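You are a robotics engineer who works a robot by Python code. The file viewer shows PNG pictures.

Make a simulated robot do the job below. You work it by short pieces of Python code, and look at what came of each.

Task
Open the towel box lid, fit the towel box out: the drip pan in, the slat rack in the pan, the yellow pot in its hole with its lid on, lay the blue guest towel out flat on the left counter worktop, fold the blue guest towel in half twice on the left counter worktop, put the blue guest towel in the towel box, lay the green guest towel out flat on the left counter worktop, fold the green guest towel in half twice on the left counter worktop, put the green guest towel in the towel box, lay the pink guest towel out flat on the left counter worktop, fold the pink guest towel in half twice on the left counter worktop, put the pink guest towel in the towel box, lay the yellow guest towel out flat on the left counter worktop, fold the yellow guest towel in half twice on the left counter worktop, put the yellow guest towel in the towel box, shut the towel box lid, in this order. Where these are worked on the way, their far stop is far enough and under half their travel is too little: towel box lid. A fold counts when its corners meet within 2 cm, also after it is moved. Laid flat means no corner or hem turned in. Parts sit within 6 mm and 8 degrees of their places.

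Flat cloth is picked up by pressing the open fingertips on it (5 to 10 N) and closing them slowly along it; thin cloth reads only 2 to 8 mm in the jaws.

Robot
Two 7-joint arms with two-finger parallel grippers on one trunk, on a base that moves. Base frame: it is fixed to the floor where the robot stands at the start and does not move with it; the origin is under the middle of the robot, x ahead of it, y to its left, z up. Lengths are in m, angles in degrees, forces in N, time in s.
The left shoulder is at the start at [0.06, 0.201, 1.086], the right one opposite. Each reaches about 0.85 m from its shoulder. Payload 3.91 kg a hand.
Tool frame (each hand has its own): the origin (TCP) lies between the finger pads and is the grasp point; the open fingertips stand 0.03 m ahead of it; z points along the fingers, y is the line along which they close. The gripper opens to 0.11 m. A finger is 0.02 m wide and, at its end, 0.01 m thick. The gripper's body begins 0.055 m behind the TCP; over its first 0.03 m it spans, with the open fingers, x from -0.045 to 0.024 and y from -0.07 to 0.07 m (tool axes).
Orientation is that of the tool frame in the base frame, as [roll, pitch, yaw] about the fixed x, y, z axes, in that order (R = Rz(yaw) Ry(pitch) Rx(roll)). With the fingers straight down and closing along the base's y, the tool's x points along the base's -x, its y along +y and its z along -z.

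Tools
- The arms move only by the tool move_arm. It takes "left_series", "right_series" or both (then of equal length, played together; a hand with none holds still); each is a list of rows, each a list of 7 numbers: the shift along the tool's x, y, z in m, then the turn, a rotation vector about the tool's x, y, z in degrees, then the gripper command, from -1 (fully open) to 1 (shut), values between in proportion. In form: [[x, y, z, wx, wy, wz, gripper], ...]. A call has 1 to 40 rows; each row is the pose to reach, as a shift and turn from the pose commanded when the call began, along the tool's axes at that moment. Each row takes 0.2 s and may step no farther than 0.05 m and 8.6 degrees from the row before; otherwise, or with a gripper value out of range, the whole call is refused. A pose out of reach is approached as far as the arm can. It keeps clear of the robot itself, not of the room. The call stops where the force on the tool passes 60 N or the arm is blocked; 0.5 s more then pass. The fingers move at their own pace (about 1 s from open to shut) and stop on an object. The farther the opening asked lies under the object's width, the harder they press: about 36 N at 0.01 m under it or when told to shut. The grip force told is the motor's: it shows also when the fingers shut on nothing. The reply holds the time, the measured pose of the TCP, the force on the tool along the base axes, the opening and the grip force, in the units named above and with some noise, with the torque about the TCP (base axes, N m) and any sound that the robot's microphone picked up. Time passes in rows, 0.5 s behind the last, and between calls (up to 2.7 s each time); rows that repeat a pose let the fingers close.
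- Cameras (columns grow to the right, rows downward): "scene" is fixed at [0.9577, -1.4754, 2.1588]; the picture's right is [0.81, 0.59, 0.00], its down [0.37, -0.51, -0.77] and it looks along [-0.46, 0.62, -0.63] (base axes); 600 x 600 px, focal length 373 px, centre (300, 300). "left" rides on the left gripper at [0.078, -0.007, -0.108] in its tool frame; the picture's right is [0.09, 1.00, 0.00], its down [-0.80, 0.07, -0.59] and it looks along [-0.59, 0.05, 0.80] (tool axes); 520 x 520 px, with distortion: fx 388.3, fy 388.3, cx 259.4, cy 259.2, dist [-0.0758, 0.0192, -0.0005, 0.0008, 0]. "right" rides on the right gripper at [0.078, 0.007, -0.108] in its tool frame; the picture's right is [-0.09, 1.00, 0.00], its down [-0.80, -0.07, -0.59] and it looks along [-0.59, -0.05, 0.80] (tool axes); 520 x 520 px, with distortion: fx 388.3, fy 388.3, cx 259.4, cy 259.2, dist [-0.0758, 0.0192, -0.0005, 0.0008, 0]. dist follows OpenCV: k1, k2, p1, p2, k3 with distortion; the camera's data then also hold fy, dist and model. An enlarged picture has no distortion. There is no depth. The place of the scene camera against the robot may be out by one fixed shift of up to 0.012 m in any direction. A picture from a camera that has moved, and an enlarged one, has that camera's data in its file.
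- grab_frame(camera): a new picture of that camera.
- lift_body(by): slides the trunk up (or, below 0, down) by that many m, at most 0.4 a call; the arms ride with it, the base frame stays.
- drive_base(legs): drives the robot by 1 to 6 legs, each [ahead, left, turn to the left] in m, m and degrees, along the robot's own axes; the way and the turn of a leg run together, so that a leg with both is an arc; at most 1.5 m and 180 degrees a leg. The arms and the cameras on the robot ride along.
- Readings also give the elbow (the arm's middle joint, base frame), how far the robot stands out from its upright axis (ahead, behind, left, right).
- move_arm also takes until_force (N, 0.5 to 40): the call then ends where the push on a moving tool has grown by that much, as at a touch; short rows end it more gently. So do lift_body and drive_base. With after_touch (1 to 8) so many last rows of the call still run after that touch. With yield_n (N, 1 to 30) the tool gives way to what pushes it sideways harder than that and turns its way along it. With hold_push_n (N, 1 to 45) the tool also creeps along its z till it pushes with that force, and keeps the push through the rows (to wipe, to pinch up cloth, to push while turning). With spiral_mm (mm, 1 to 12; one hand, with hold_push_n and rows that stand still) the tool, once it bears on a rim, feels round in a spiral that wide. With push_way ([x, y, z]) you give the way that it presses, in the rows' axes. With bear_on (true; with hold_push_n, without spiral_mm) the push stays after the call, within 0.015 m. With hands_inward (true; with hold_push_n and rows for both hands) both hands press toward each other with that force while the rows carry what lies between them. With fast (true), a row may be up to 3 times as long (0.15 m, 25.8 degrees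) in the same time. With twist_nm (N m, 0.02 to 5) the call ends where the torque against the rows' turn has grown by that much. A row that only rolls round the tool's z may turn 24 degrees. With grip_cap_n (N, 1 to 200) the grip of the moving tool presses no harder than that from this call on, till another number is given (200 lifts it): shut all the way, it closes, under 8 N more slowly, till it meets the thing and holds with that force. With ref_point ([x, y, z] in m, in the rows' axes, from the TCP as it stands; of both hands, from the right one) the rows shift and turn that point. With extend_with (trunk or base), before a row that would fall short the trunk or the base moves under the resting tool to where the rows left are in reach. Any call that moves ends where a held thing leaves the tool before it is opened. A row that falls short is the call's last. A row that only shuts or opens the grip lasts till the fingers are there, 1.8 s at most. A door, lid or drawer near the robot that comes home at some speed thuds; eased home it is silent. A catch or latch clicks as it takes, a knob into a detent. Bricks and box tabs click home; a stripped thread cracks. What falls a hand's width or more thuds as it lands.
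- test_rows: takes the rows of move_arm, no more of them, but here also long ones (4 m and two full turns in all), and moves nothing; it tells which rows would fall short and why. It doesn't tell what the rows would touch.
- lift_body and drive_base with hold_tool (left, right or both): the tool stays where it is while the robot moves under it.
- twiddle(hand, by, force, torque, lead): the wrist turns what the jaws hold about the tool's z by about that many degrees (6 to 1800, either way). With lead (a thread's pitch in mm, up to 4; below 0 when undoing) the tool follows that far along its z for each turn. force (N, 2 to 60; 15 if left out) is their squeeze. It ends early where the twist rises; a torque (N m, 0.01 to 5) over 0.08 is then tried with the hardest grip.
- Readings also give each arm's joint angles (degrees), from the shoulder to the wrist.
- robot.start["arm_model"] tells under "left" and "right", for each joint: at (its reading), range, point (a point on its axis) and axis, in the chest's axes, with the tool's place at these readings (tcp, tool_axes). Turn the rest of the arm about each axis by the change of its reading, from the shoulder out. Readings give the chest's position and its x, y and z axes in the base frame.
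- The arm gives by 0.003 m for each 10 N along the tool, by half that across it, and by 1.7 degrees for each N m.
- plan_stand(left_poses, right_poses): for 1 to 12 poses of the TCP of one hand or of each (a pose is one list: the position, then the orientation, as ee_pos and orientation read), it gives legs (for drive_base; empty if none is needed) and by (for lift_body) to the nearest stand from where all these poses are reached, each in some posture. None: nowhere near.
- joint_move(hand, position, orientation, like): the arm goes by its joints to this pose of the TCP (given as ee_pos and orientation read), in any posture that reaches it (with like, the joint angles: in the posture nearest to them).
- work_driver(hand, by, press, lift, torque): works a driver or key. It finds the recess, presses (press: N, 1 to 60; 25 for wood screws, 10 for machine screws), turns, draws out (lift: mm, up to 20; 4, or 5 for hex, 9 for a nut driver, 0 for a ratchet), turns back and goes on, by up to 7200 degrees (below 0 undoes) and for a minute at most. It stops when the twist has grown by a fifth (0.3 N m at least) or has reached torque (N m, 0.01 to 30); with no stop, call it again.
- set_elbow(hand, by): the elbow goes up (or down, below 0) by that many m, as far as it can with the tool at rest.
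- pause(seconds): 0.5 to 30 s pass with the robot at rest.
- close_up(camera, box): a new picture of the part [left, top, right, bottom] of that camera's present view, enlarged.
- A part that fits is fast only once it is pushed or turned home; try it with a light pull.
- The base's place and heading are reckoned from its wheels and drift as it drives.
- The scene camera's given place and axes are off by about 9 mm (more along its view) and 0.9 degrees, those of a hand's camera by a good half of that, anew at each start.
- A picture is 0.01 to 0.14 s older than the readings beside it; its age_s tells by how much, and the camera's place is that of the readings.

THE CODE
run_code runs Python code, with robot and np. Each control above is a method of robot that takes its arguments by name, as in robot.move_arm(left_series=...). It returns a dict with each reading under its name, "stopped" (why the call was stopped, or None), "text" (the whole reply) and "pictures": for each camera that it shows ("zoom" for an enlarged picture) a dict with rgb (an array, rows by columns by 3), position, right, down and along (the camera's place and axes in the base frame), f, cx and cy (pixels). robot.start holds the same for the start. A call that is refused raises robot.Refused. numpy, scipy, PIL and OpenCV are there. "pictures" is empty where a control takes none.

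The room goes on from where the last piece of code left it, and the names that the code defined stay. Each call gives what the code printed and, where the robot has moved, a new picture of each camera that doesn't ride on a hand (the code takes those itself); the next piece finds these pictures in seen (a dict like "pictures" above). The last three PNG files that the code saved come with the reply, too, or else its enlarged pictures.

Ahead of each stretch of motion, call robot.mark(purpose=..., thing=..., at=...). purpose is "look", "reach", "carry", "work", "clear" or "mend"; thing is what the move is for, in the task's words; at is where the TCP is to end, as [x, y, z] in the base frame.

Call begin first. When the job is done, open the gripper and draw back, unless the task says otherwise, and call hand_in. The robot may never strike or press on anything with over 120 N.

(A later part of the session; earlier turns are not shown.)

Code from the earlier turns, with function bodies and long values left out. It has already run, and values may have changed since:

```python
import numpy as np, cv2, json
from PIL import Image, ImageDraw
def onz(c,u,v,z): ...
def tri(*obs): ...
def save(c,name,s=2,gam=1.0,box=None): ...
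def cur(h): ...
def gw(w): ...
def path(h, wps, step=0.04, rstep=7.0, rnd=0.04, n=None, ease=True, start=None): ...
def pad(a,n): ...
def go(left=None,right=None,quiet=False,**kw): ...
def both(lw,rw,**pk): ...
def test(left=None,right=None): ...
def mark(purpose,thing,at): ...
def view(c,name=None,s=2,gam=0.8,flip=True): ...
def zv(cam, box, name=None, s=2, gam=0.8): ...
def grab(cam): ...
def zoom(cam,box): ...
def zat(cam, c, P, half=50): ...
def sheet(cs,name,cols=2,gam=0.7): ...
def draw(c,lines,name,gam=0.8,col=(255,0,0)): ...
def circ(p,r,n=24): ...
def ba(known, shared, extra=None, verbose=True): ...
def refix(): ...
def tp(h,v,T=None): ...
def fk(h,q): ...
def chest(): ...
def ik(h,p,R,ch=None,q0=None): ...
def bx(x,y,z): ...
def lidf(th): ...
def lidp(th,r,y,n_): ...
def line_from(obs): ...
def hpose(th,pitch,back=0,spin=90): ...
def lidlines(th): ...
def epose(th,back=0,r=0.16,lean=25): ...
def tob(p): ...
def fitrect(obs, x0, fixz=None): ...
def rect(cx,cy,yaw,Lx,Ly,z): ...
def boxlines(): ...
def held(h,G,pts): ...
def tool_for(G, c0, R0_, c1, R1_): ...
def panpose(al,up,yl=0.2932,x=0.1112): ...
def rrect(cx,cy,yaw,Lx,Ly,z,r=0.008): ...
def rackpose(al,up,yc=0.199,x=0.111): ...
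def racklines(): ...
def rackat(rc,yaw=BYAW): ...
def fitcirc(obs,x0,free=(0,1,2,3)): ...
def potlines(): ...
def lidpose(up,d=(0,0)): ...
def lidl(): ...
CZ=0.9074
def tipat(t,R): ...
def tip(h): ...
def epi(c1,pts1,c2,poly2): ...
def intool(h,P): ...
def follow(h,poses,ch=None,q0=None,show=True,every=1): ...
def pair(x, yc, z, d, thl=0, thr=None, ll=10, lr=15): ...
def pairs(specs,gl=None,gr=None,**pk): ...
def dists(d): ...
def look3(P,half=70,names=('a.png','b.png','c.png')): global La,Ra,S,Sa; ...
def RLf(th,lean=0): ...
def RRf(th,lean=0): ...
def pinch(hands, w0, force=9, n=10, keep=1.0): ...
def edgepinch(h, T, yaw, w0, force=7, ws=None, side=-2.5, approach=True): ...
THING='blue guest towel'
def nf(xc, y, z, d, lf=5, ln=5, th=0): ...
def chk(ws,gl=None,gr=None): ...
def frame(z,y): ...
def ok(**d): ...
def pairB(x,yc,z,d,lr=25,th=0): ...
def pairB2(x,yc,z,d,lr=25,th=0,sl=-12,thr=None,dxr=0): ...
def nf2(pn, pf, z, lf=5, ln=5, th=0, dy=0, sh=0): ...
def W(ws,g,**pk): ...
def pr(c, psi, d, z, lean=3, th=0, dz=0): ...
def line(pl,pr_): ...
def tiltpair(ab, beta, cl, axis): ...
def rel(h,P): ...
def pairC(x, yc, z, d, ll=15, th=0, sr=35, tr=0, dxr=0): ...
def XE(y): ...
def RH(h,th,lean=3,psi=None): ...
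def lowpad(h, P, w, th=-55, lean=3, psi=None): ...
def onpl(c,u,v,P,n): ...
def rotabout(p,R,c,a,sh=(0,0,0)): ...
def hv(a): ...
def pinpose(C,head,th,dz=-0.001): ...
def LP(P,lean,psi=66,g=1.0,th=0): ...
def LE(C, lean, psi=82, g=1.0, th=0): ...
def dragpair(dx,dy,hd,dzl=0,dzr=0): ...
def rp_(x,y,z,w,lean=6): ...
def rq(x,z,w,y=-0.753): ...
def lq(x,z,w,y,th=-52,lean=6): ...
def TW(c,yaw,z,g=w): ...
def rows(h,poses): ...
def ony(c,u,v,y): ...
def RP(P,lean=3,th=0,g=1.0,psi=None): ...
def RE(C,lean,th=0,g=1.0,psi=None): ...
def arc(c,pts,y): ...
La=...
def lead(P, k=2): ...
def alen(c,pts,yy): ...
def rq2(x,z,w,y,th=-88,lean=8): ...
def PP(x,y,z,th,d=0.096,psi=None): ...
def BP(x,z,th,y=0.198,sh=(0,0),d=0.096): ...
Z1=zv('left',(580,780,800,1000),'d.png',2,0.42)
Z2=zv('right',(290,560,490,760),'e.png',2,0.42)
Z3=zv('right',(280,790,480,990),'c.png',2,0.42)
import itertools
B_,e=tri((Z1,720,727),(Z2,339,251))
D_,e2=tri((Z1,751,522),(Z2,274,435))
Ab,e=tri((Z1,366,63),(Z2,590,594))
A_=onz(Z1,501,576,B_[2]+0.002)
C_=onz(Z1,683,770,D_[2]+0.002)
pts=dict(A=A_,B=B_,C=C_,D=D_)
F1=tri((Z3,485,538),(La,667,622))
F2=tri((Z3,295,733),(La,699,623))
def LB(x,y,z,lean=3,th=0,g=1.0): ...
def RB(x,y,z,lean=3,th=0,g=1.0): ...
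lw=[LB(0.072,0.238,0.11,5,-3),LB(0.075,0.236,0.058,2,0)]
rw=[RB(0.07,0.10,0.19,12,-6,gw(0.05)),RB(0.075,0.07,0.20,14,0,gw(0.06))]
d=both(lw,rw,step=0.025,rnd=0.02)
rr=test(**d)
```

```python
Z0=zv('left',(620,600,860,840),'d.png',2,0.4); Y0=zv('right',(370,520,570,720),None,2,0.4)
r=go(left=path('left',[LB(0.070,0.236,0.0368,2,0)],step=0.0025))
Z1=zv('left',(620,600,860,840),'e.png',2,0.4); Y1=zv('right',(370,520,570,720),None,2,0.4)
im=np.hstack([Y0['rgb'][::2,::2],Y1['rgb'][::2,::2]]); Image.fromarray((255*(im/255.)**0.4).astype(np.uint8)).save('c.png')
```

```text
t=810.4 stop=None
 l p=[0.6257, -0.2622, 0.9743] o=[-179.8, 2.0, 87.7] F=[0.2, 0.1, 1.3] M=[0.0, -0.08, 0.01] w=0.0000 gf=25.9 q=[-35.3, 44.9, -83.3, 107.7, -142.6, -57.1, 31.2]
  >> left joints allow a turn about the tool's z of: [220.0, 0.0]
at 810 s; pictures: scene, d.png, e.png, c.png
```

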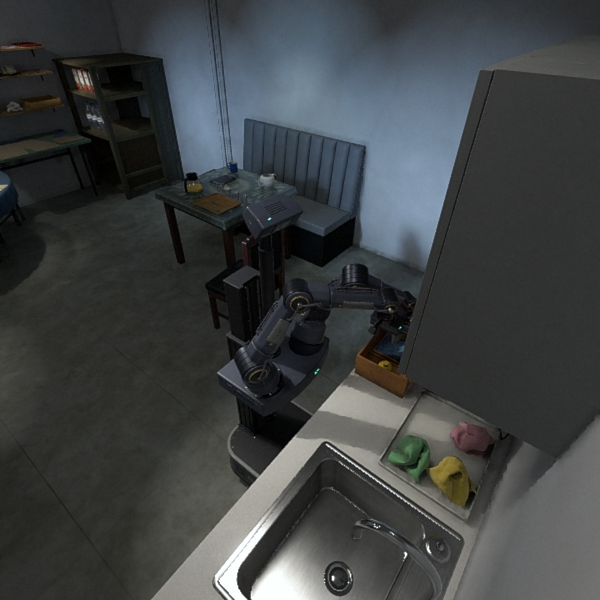

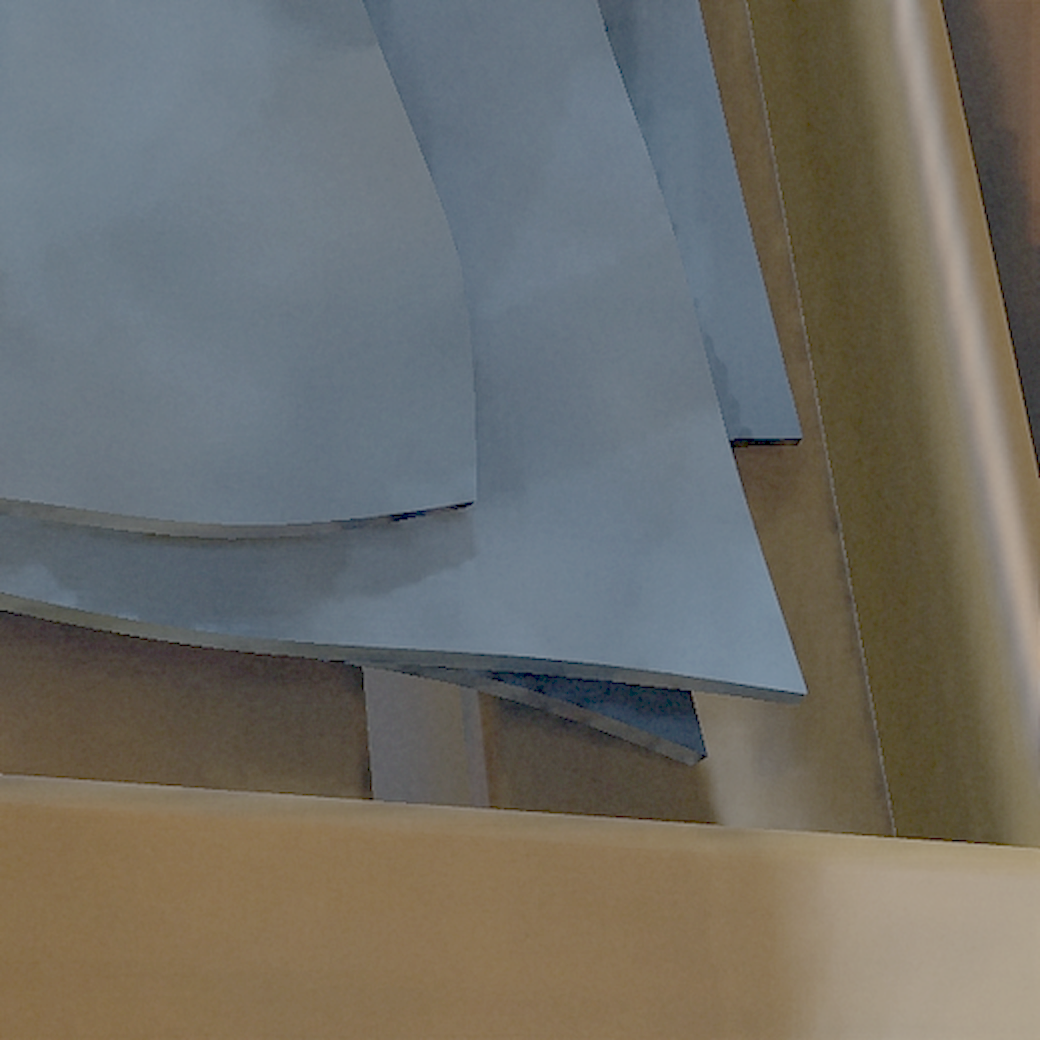

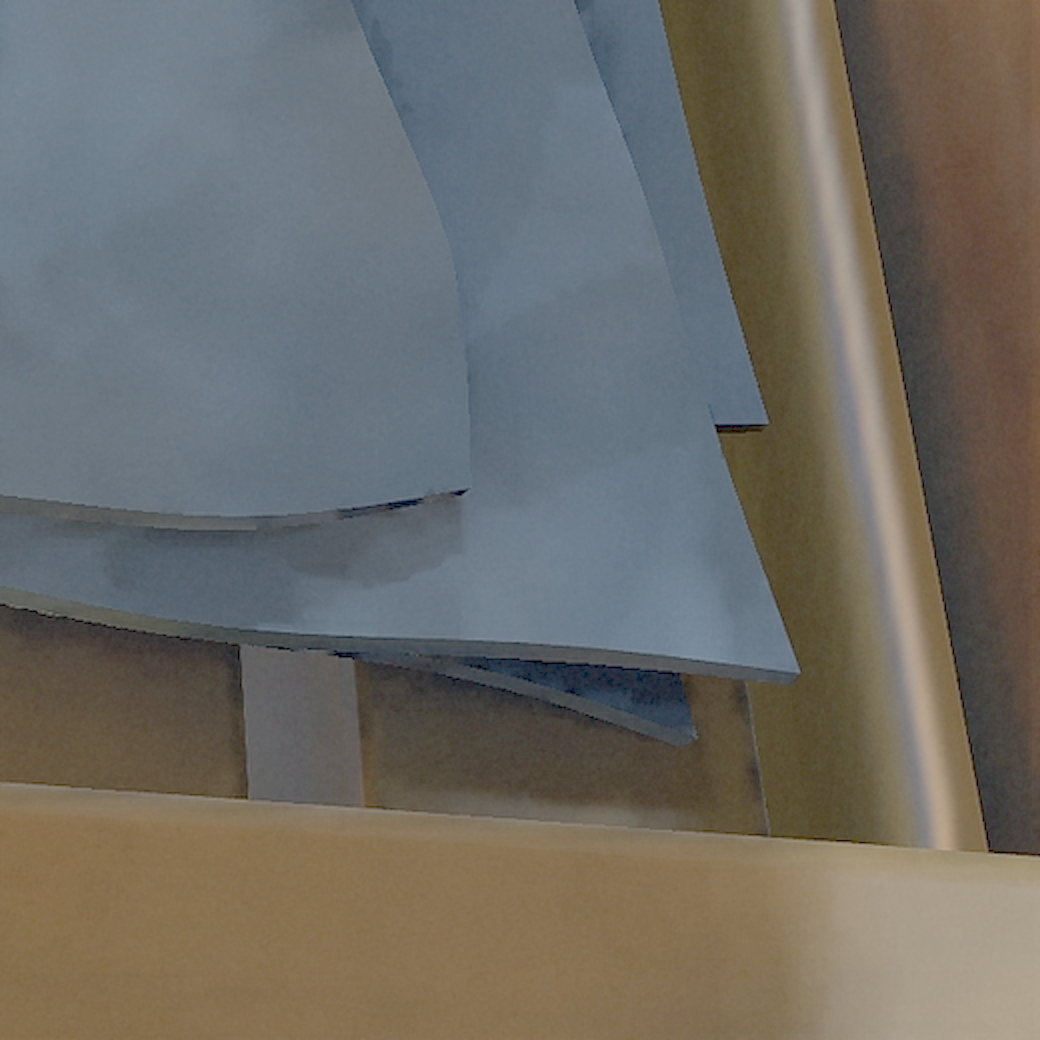

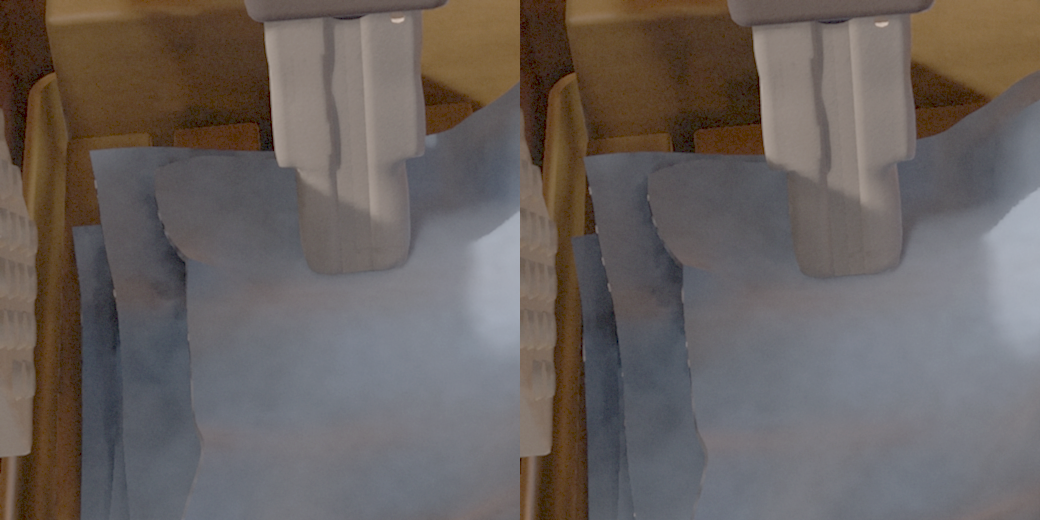

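```python
P=path('left',[LB(0.098,0.232,0.0368,2,0)],step=0.007)
P+=path('left',[LB(0.098,0.232,0.05,2,0),LB(0.072,0.232,0.064,2,0,gw(0.03))],step=0.012,rnd=0.006,start=P[-1])
r=go(left=pad(P,len(P)+1))
look3([0.64,-0.33,0.98],60)
Z1=zv('left',(480,600,800,920),'d.png',2,0.4); Y1=zv('right',(400,540,600,740),'e.png',2,0.4)
```

```text
t=813.1 stop=None
 l p=[0.6268, -0.2659, 1.0014] o=[179.8, 2.2, 87.7] F=[-0.3, -0.1, 0.0] M=[0.03, -0.05, 0.01] w=0.0295 gf=0.0 q=[-39.3, 43.3, -87.2, 106.4, -144.9, -60.8, 33.3]
  >> left joints allow a turn about the tool's z of: [220.0, -10.0]
at 813 s; pictures: scene, c.png, d.png, e.png
```

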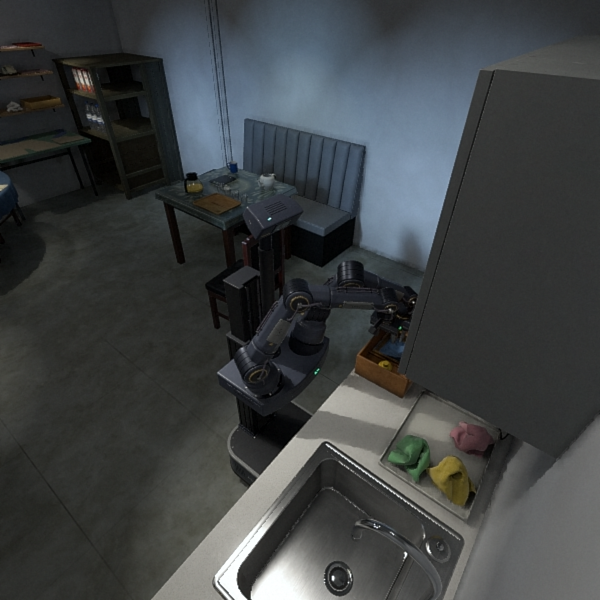

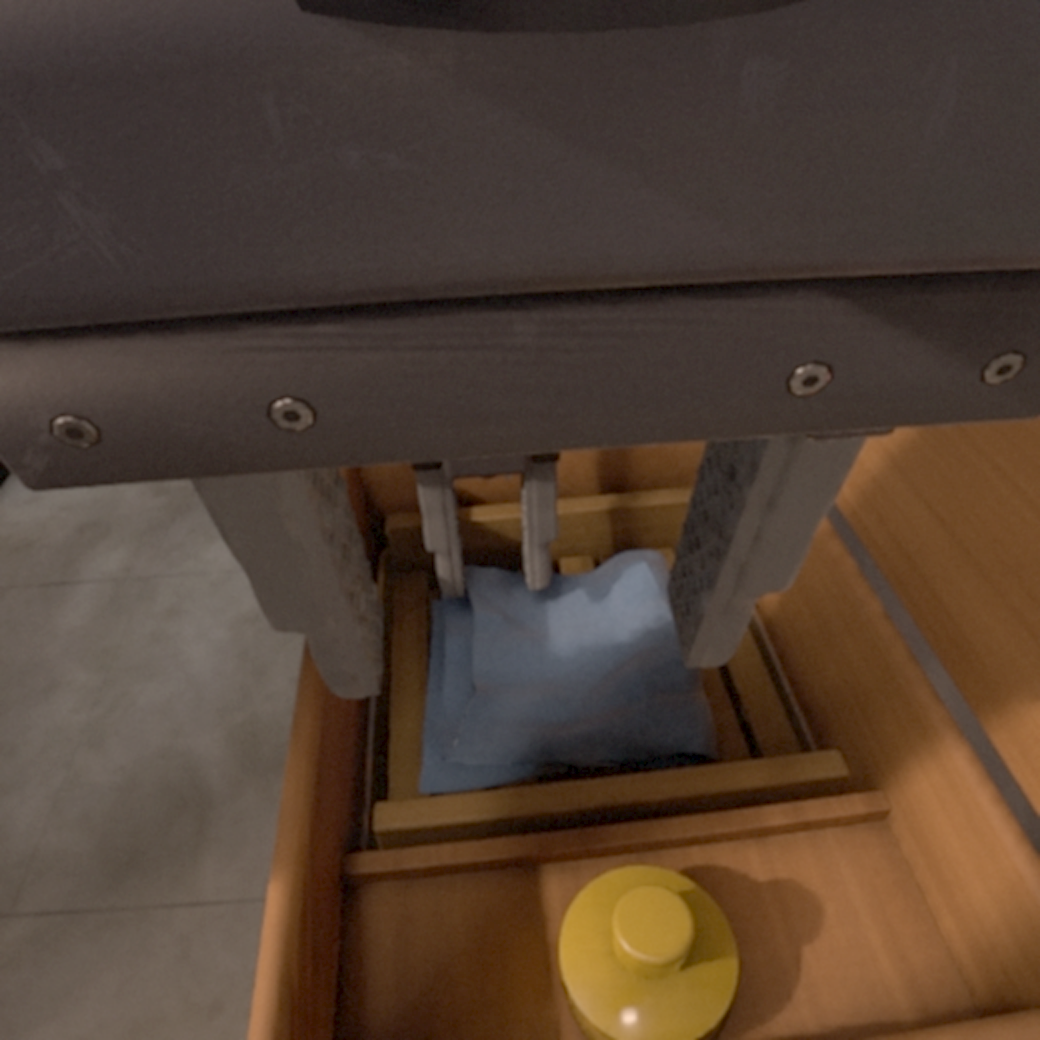

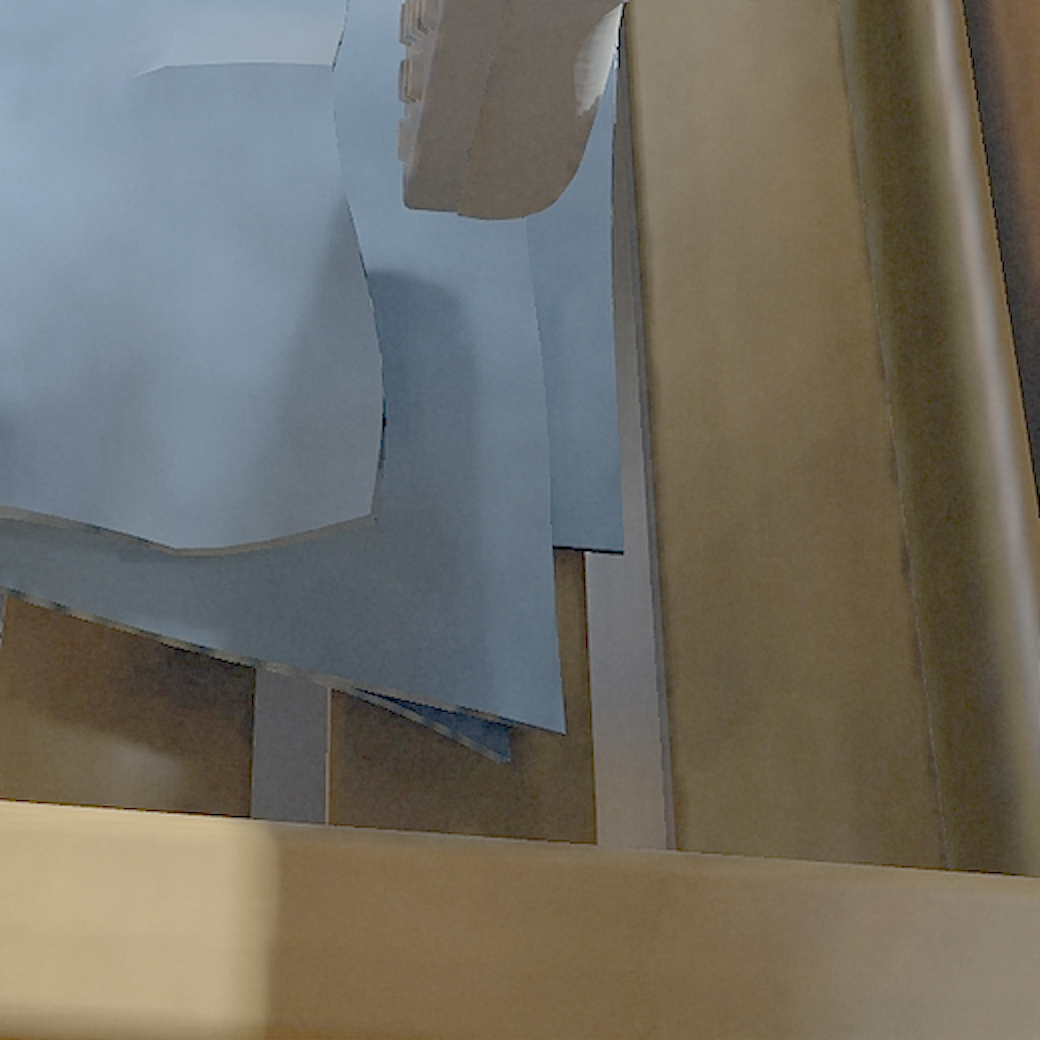

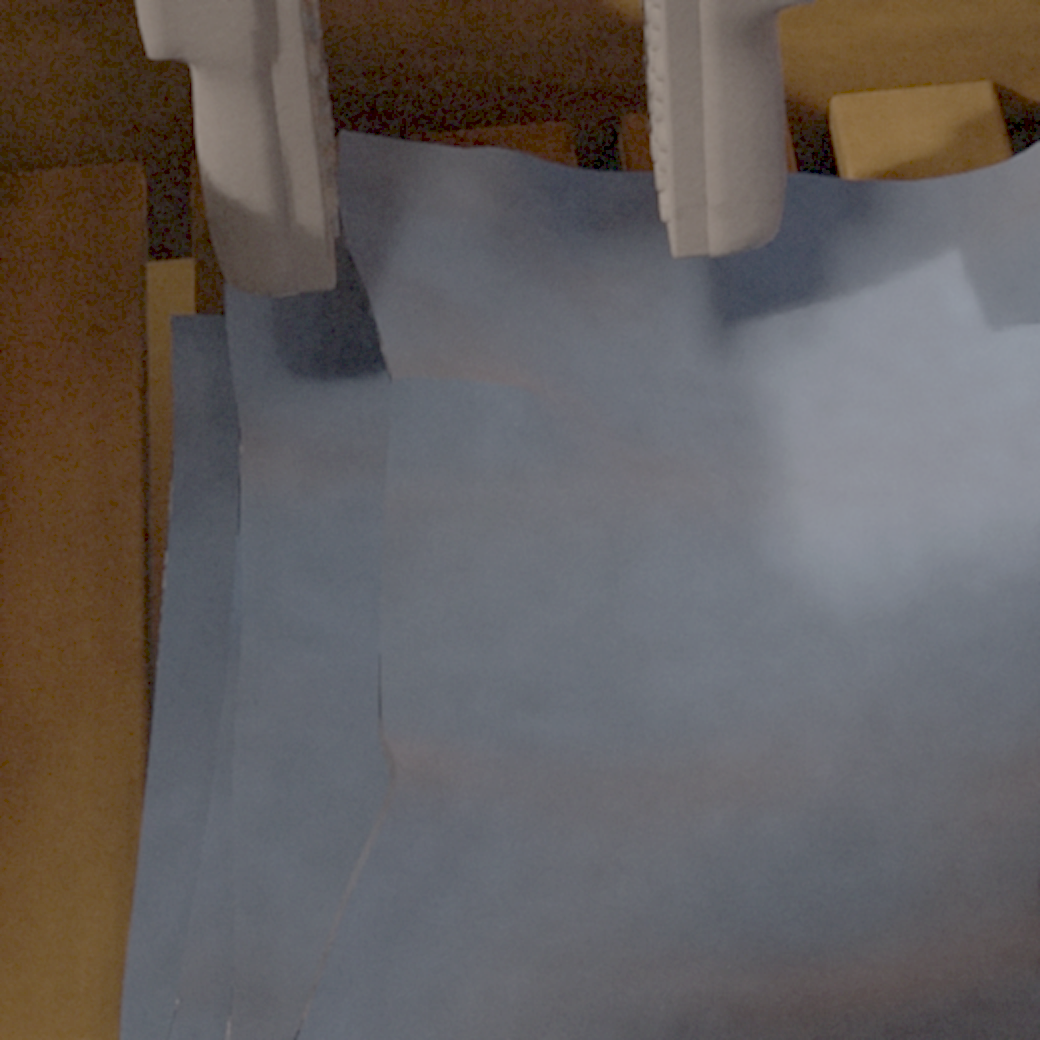

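```python
zb=CZ+0.036
for n,(u,v) in dict(Dc=(623,552),Dm=(613,250),Bc=(565,733),Bm=(527,230),Bm2=(548,420),C=(510,762)).items(): print(n,tob(onz(Z1,u,v,zb+(0.004 if n[0]=='B' else 0))))
print('D',tob(tri((Z1,623,552),(Y1,171,316))[0]))
print('Akink',tob(tri((Z1,332,67),(Y1,389,378))[0]),'A',tob(onz(Z1,376,517,zb+0.008)),tob(onz(Z1,384,400,zb+0.009)))
```

```text
Dc [0.0386 0.251  0.036 ]
Dm [0.0385 0.2281 0.036 ]
Bc [0.0435 0.2647 0.04  ]
Bm [0.0454 0.2291 0.04  ]
Bm2 [0.0441 0.2436 0.04  ]
C [0.0465 0.2656 0.036 ]
D [0.0385 0.2508 0.0354]
Akink [0.0605 0.2237 0.0517] A [0.0562 0.2531 0.044 ] [0.0559 0.2454 0.045 ]
at 813 s; pictures: none, as the robot has not moved
```

```python
def LQ(x,y,z,w,th=-5.5,lean=0): return lowpad('left',bx(x,y,z),w,th,lean)
r=go(left=path('left',[LQ(0.0460,0.233,0.046,0.0295)],step=0.008,rstep=4),quiet=True)
r=go(left=path('left',[LQ(0.0460,0.233,0.032,0.0295)],step=0.003,ease=False),until_force=2.5)
print(tob(tip('left')))
Z0=zv('left',(420,540,740,860),'d.png',2,0.4); Y0=zv('right',(400,540,600,740),None,2,0.4)
p0,R0=cur('left')
if r['left_contact_force'][2]>1.2:
    r=go(left=[(p0,R0,gw(0.026)),(p0,R0,gw(0.022)),(p0,R0,gw(0.0185)),(p0,R0,gw(0.0185)),(p0,R0,gw(0.0185))])
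Z1=zv('left',(420,540,740,860),'e.png',2,0.4); Y1=zv('right',(400,540,600,740),None,2,0.4)
im=np.hstack([Y0['rgb'][::2,::2],Y1['rgb'][::2,::2]]); Image.fromarray((255*(im/255.)**0.4).astype(np.uint8)).save('c.png')
```

```text
t=816.2 stop=stopped in row 5 (left hand): the force on the tool changed by as much as was asked; the commanded pose now lies on the row's line, as far along as the tool got
 l p=[0.6128, -0.2652, 0.974] o=[174.4, -0.1, 87.6] F=[-0.1, -0.3, 1.8] M=[-0.03, 0.02, 0.02] w=0.0295 gf=0.0 q=[-40.3, 41.0, -85.8, 114.9, -140.3, -48.3, 27.5]
  >> left joints allow a turn about the tool's z of: [220.0, -20.0] | stopped in row 5 (left hand): the force on the tool changed by as much as was asked; the commanded pose now lies on the row's line, as far along as the tool got
[0.0603 0.2334 0.0367]
t=818.1 stop=None
 l p=[0.6125, -0.2655, 0.9737] o=[174.4, -0.2, 87.6] F=[-0.5, 0.1, 2.0] M=[-0.02, 0.01, 0.01] w=0.0180 gf=0.2 q=[-40.4, 41.0, -85.9, 115.0, -140.3, -48.2, 27.5]
  >> left joints allow a turn about the tool's z of: [220.0, -20.0]
at 818 s; pictures: scene, d.png, e.png, c.png
```

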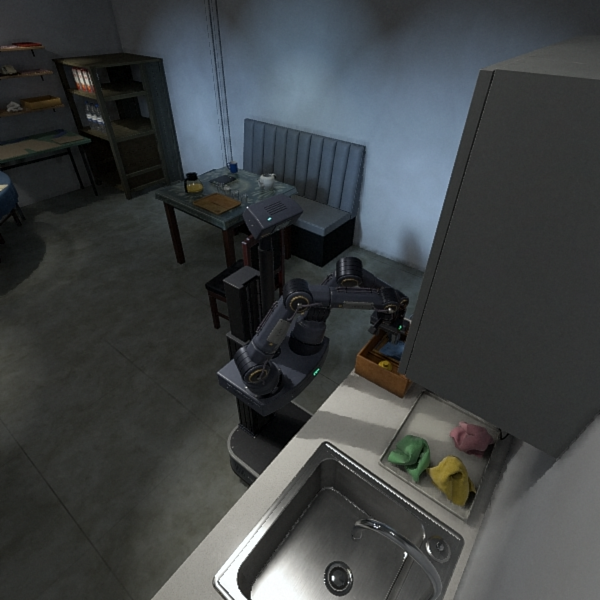

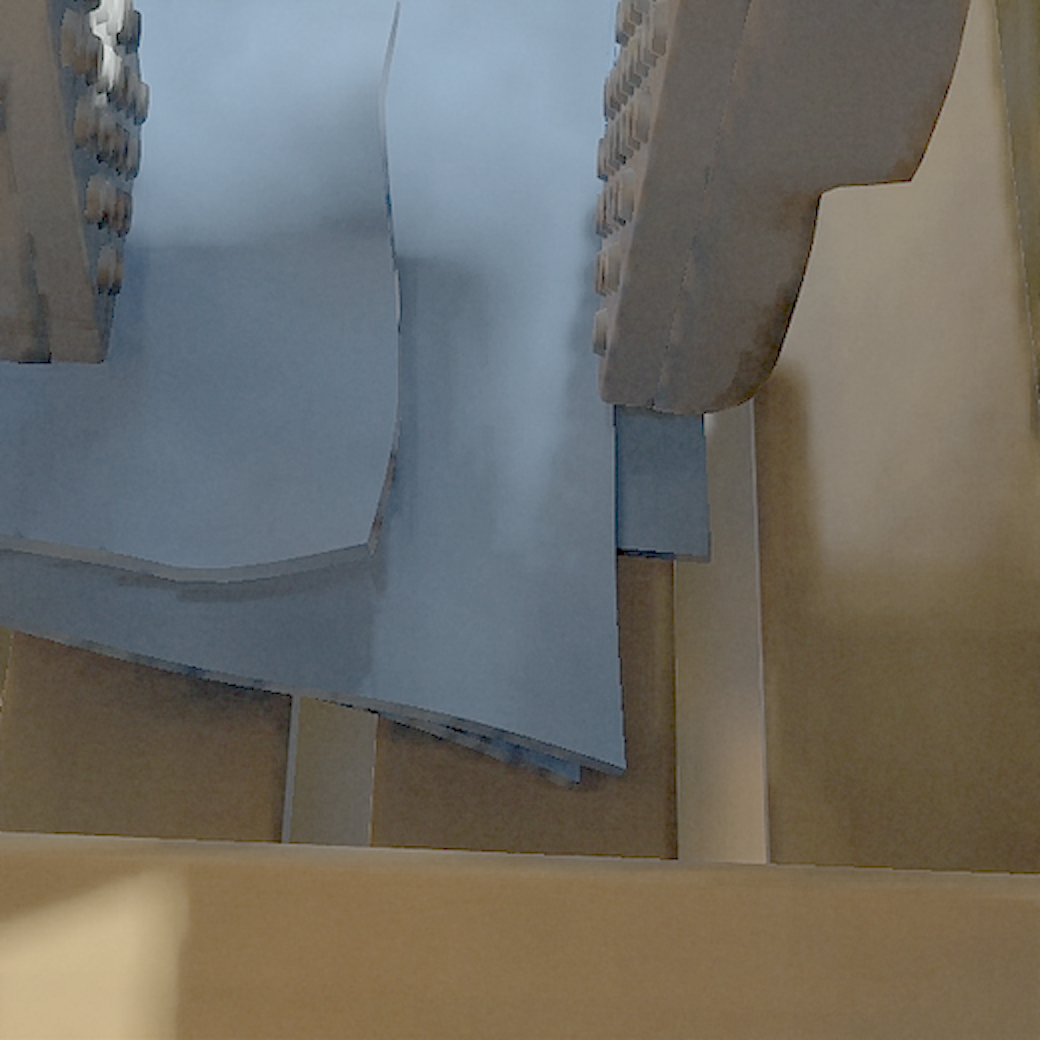

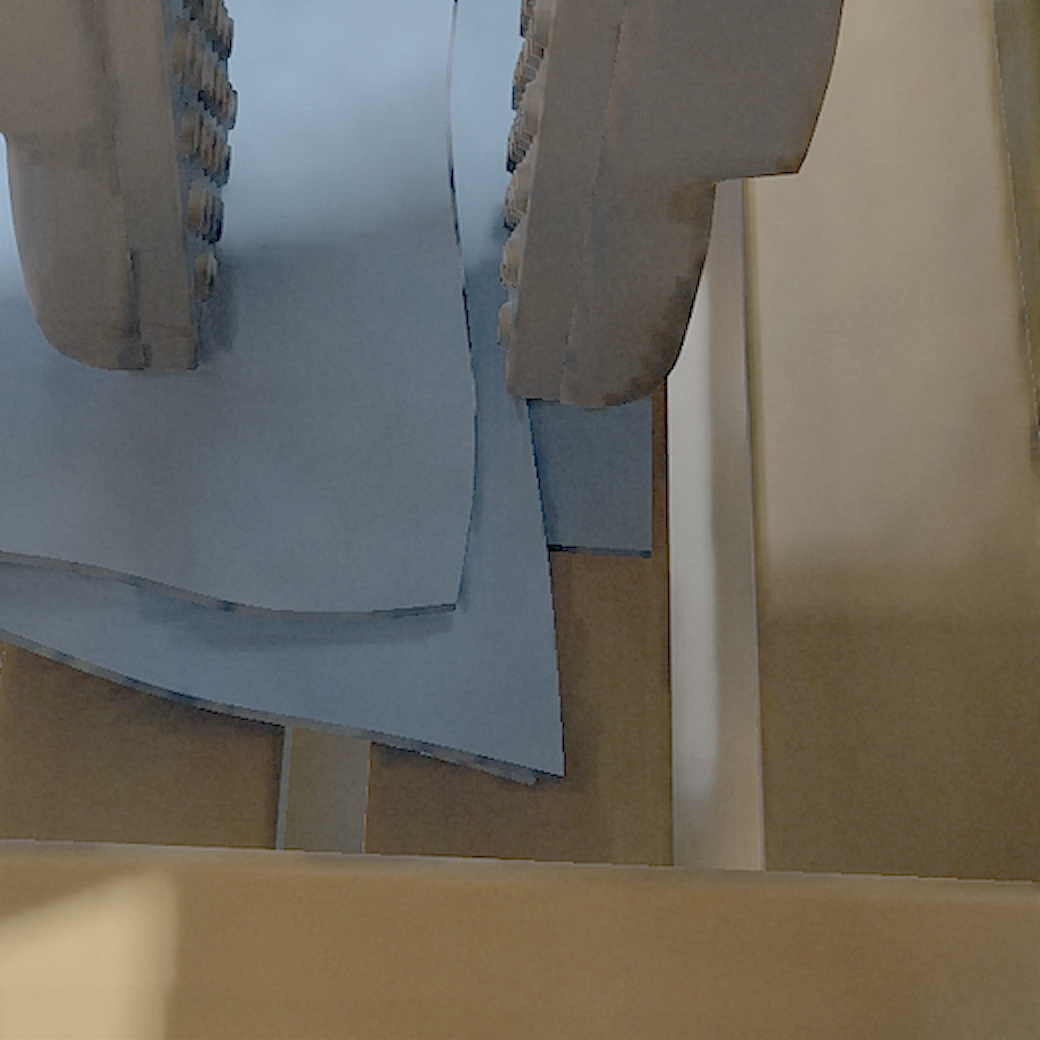

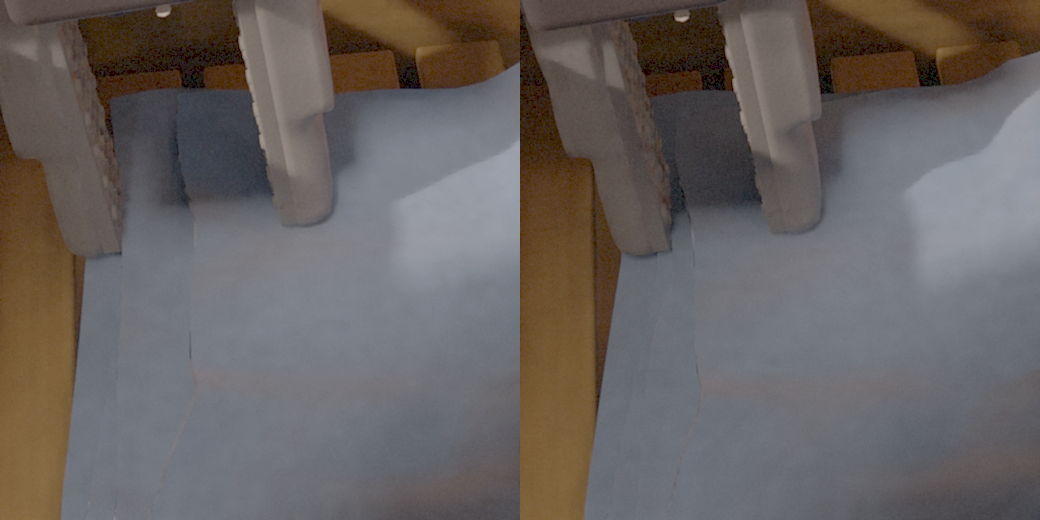

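```python
mark('clear',THING,bx(0.07,0.21,0.21))
P=path('left',[LB(0.0605,0.2334,0.06,0,-5,gw(0.018)),LB(0.07,0.225,0.18,6,0,gw(0.05))],step=0.025,rnd=0.01)
r=go(left=P)
look3([0.64,-0.33,0.98],60)
Z1=zv('left',(520,760,760,1000),'d.png',2,0.4); Y1=zv('right',(390,520,690,820),'e.png',2,0.4); save(La,'b.png',1,0.6)
```

```text
t=820.5 stop=None
 l p=[0.6251, -0.2707, 1.1174] o=[179.9, 5.9, 87.9] F=[-0.3, 0.1, 0.2] M=[-0.02, -0.05, 0.02] w=0.0508 gf=0.1 q=[-48.7, 41.5, -103.3, 94.4, -147.7, -83.7, 35.8]
  >> left joints allow a turn about the tool's z of: [220.0, -10.0]
at 821 s; pictures: scene, d.png, e.png, b.png
```

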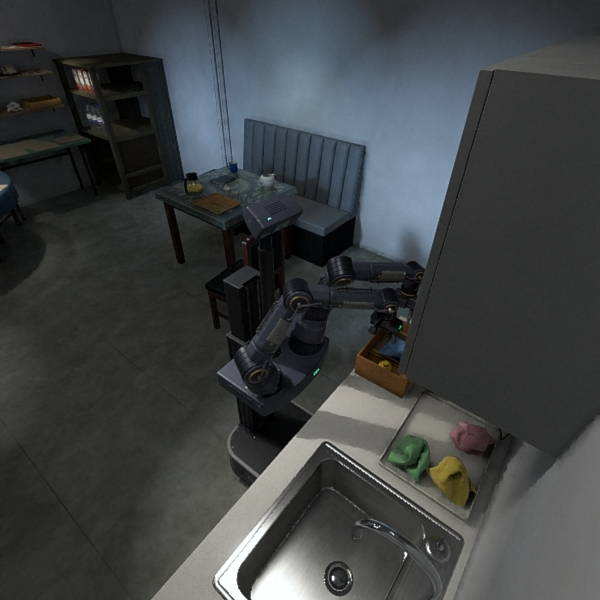

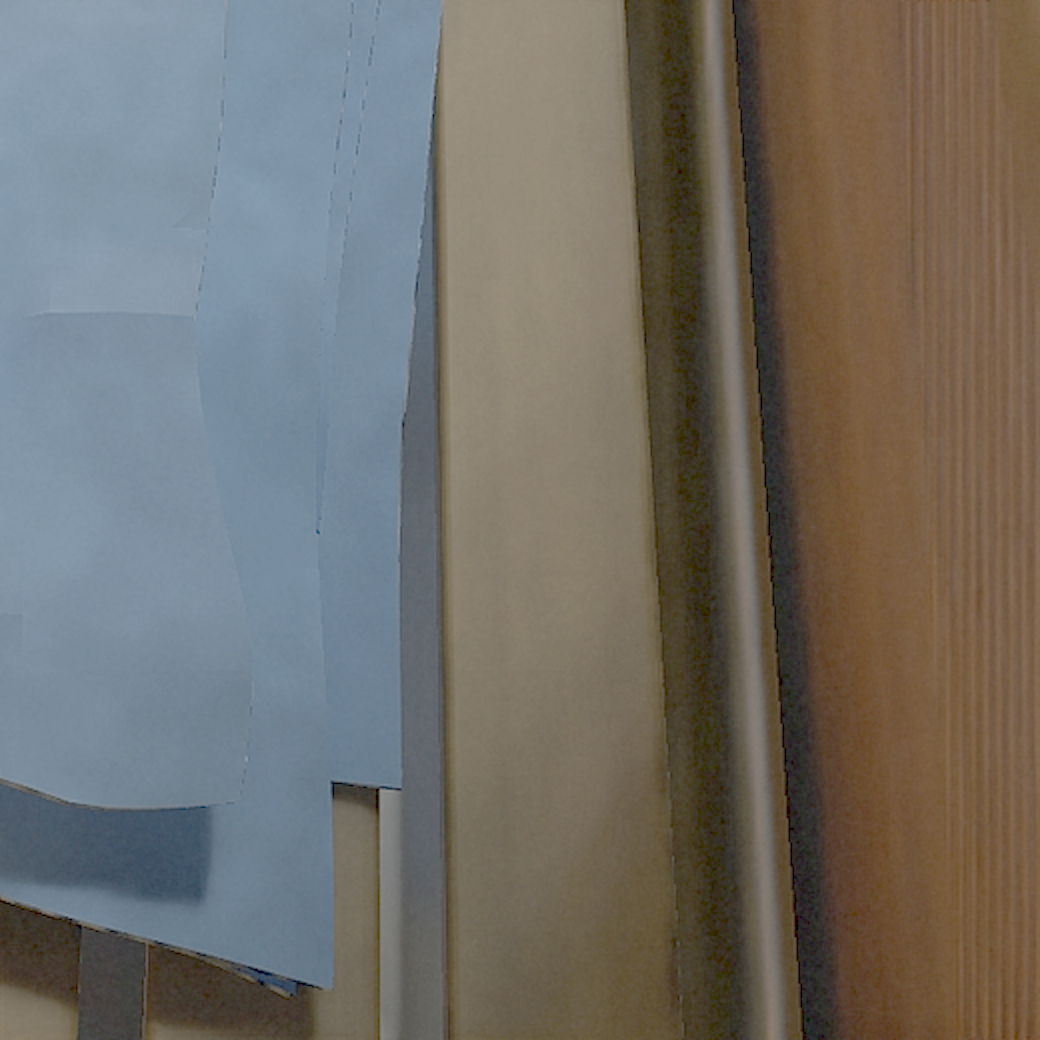

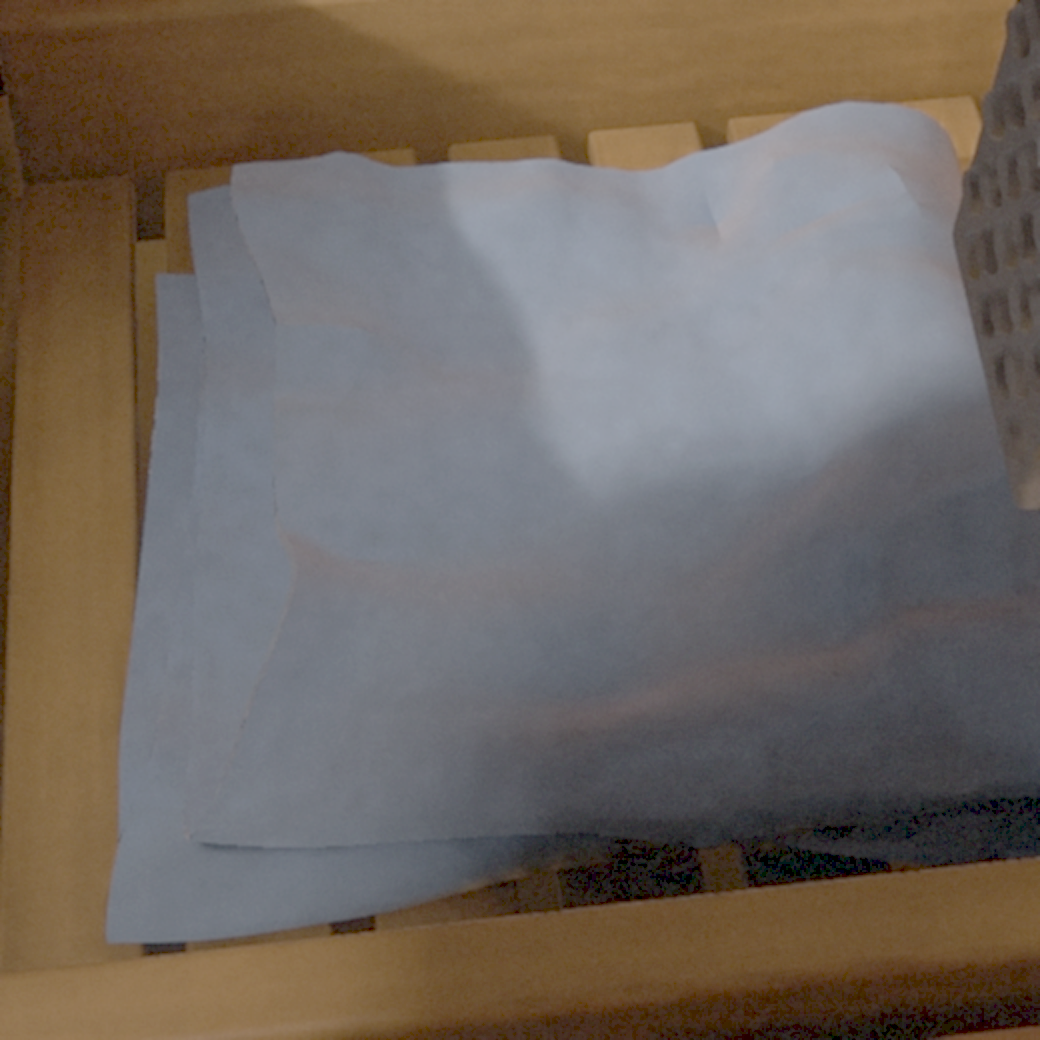

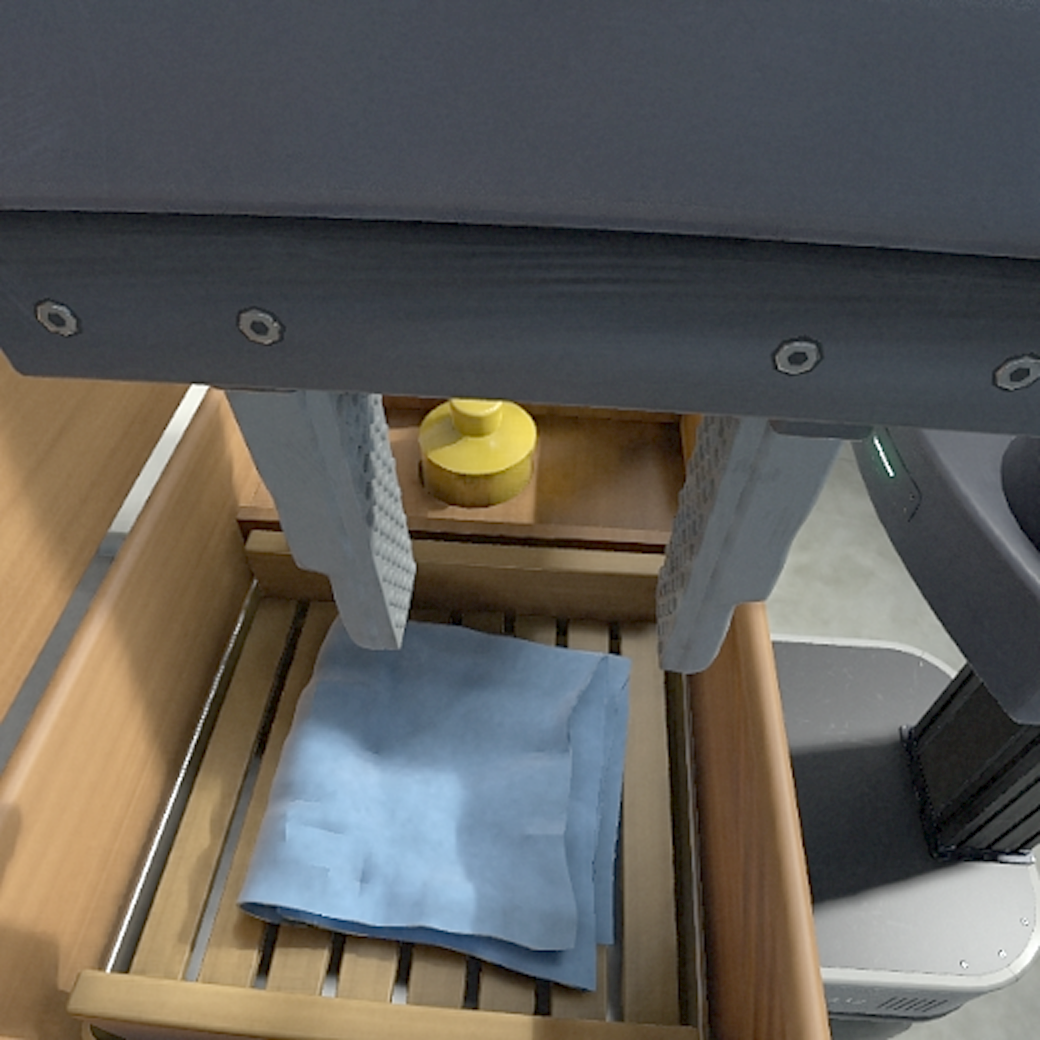

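```python
A_=tri((Z1,238,802),(Y1,232,166)); B_=tri((Z1,333,988),(Y1,188,195)); D_=tri((Z1,402,788),(Y1,157,274))
pts=dict(A=A_[0],B=B_[0],C=onz(Z1,292,996,D_[0][2]+0.002),D=D_[0]); print(A_[1],B_[1],D_[1])
for k,v in pts.items(): print(k,tob(v))
print([(a+b,round(np.linalg.norm(pts[a]-pts[b])*1000,1)) for a,b in itertools.combinations(pts,2)])
F1=tri((Y1,190,838),(La,607,657));F2=tri((Y1,106,941),(La,629,658)); print(tob(F1[0]),F1[1],tob(F2[0]),F2[1],np.linalg.norm(F1[0]-F2[0]))
S=grab('scene'); Sa=view(zat('scene',S,[0.96,-0.64,0.95],70),'a.png',2,0.6,flip=False)
Sb=view(zat('scene',S,[0.88,-0.71,0.95],36),'b.png',2,0.6,flip=False)
```

```text
[0.0, 0.0] [0.0003, 0.0003] [0.0004, 0.0004]
A [0.0523 0.2563 0.0516]
B [0.0443 0.265  0.0383]
C [0.047  0.2657 0.038 ]
D [0.0391 0.2506 0.036 ]
[('AB', np.float64(17.7)), ('AC', np.float64(17.3)), ('AD', np.float64(21.2)), ('BC', np.float64(2.8)), ('BD', np.float64(15.5)), ('CD', np.float64(17.2))]
[0.0434 0.1465 0.0446] [0.0005, 0.0005] [0.0329 0.1399 0.0349] [0.0001, 0.0001] 0.015744180304146253
at 821 s; pictures: a.png, b.png
```

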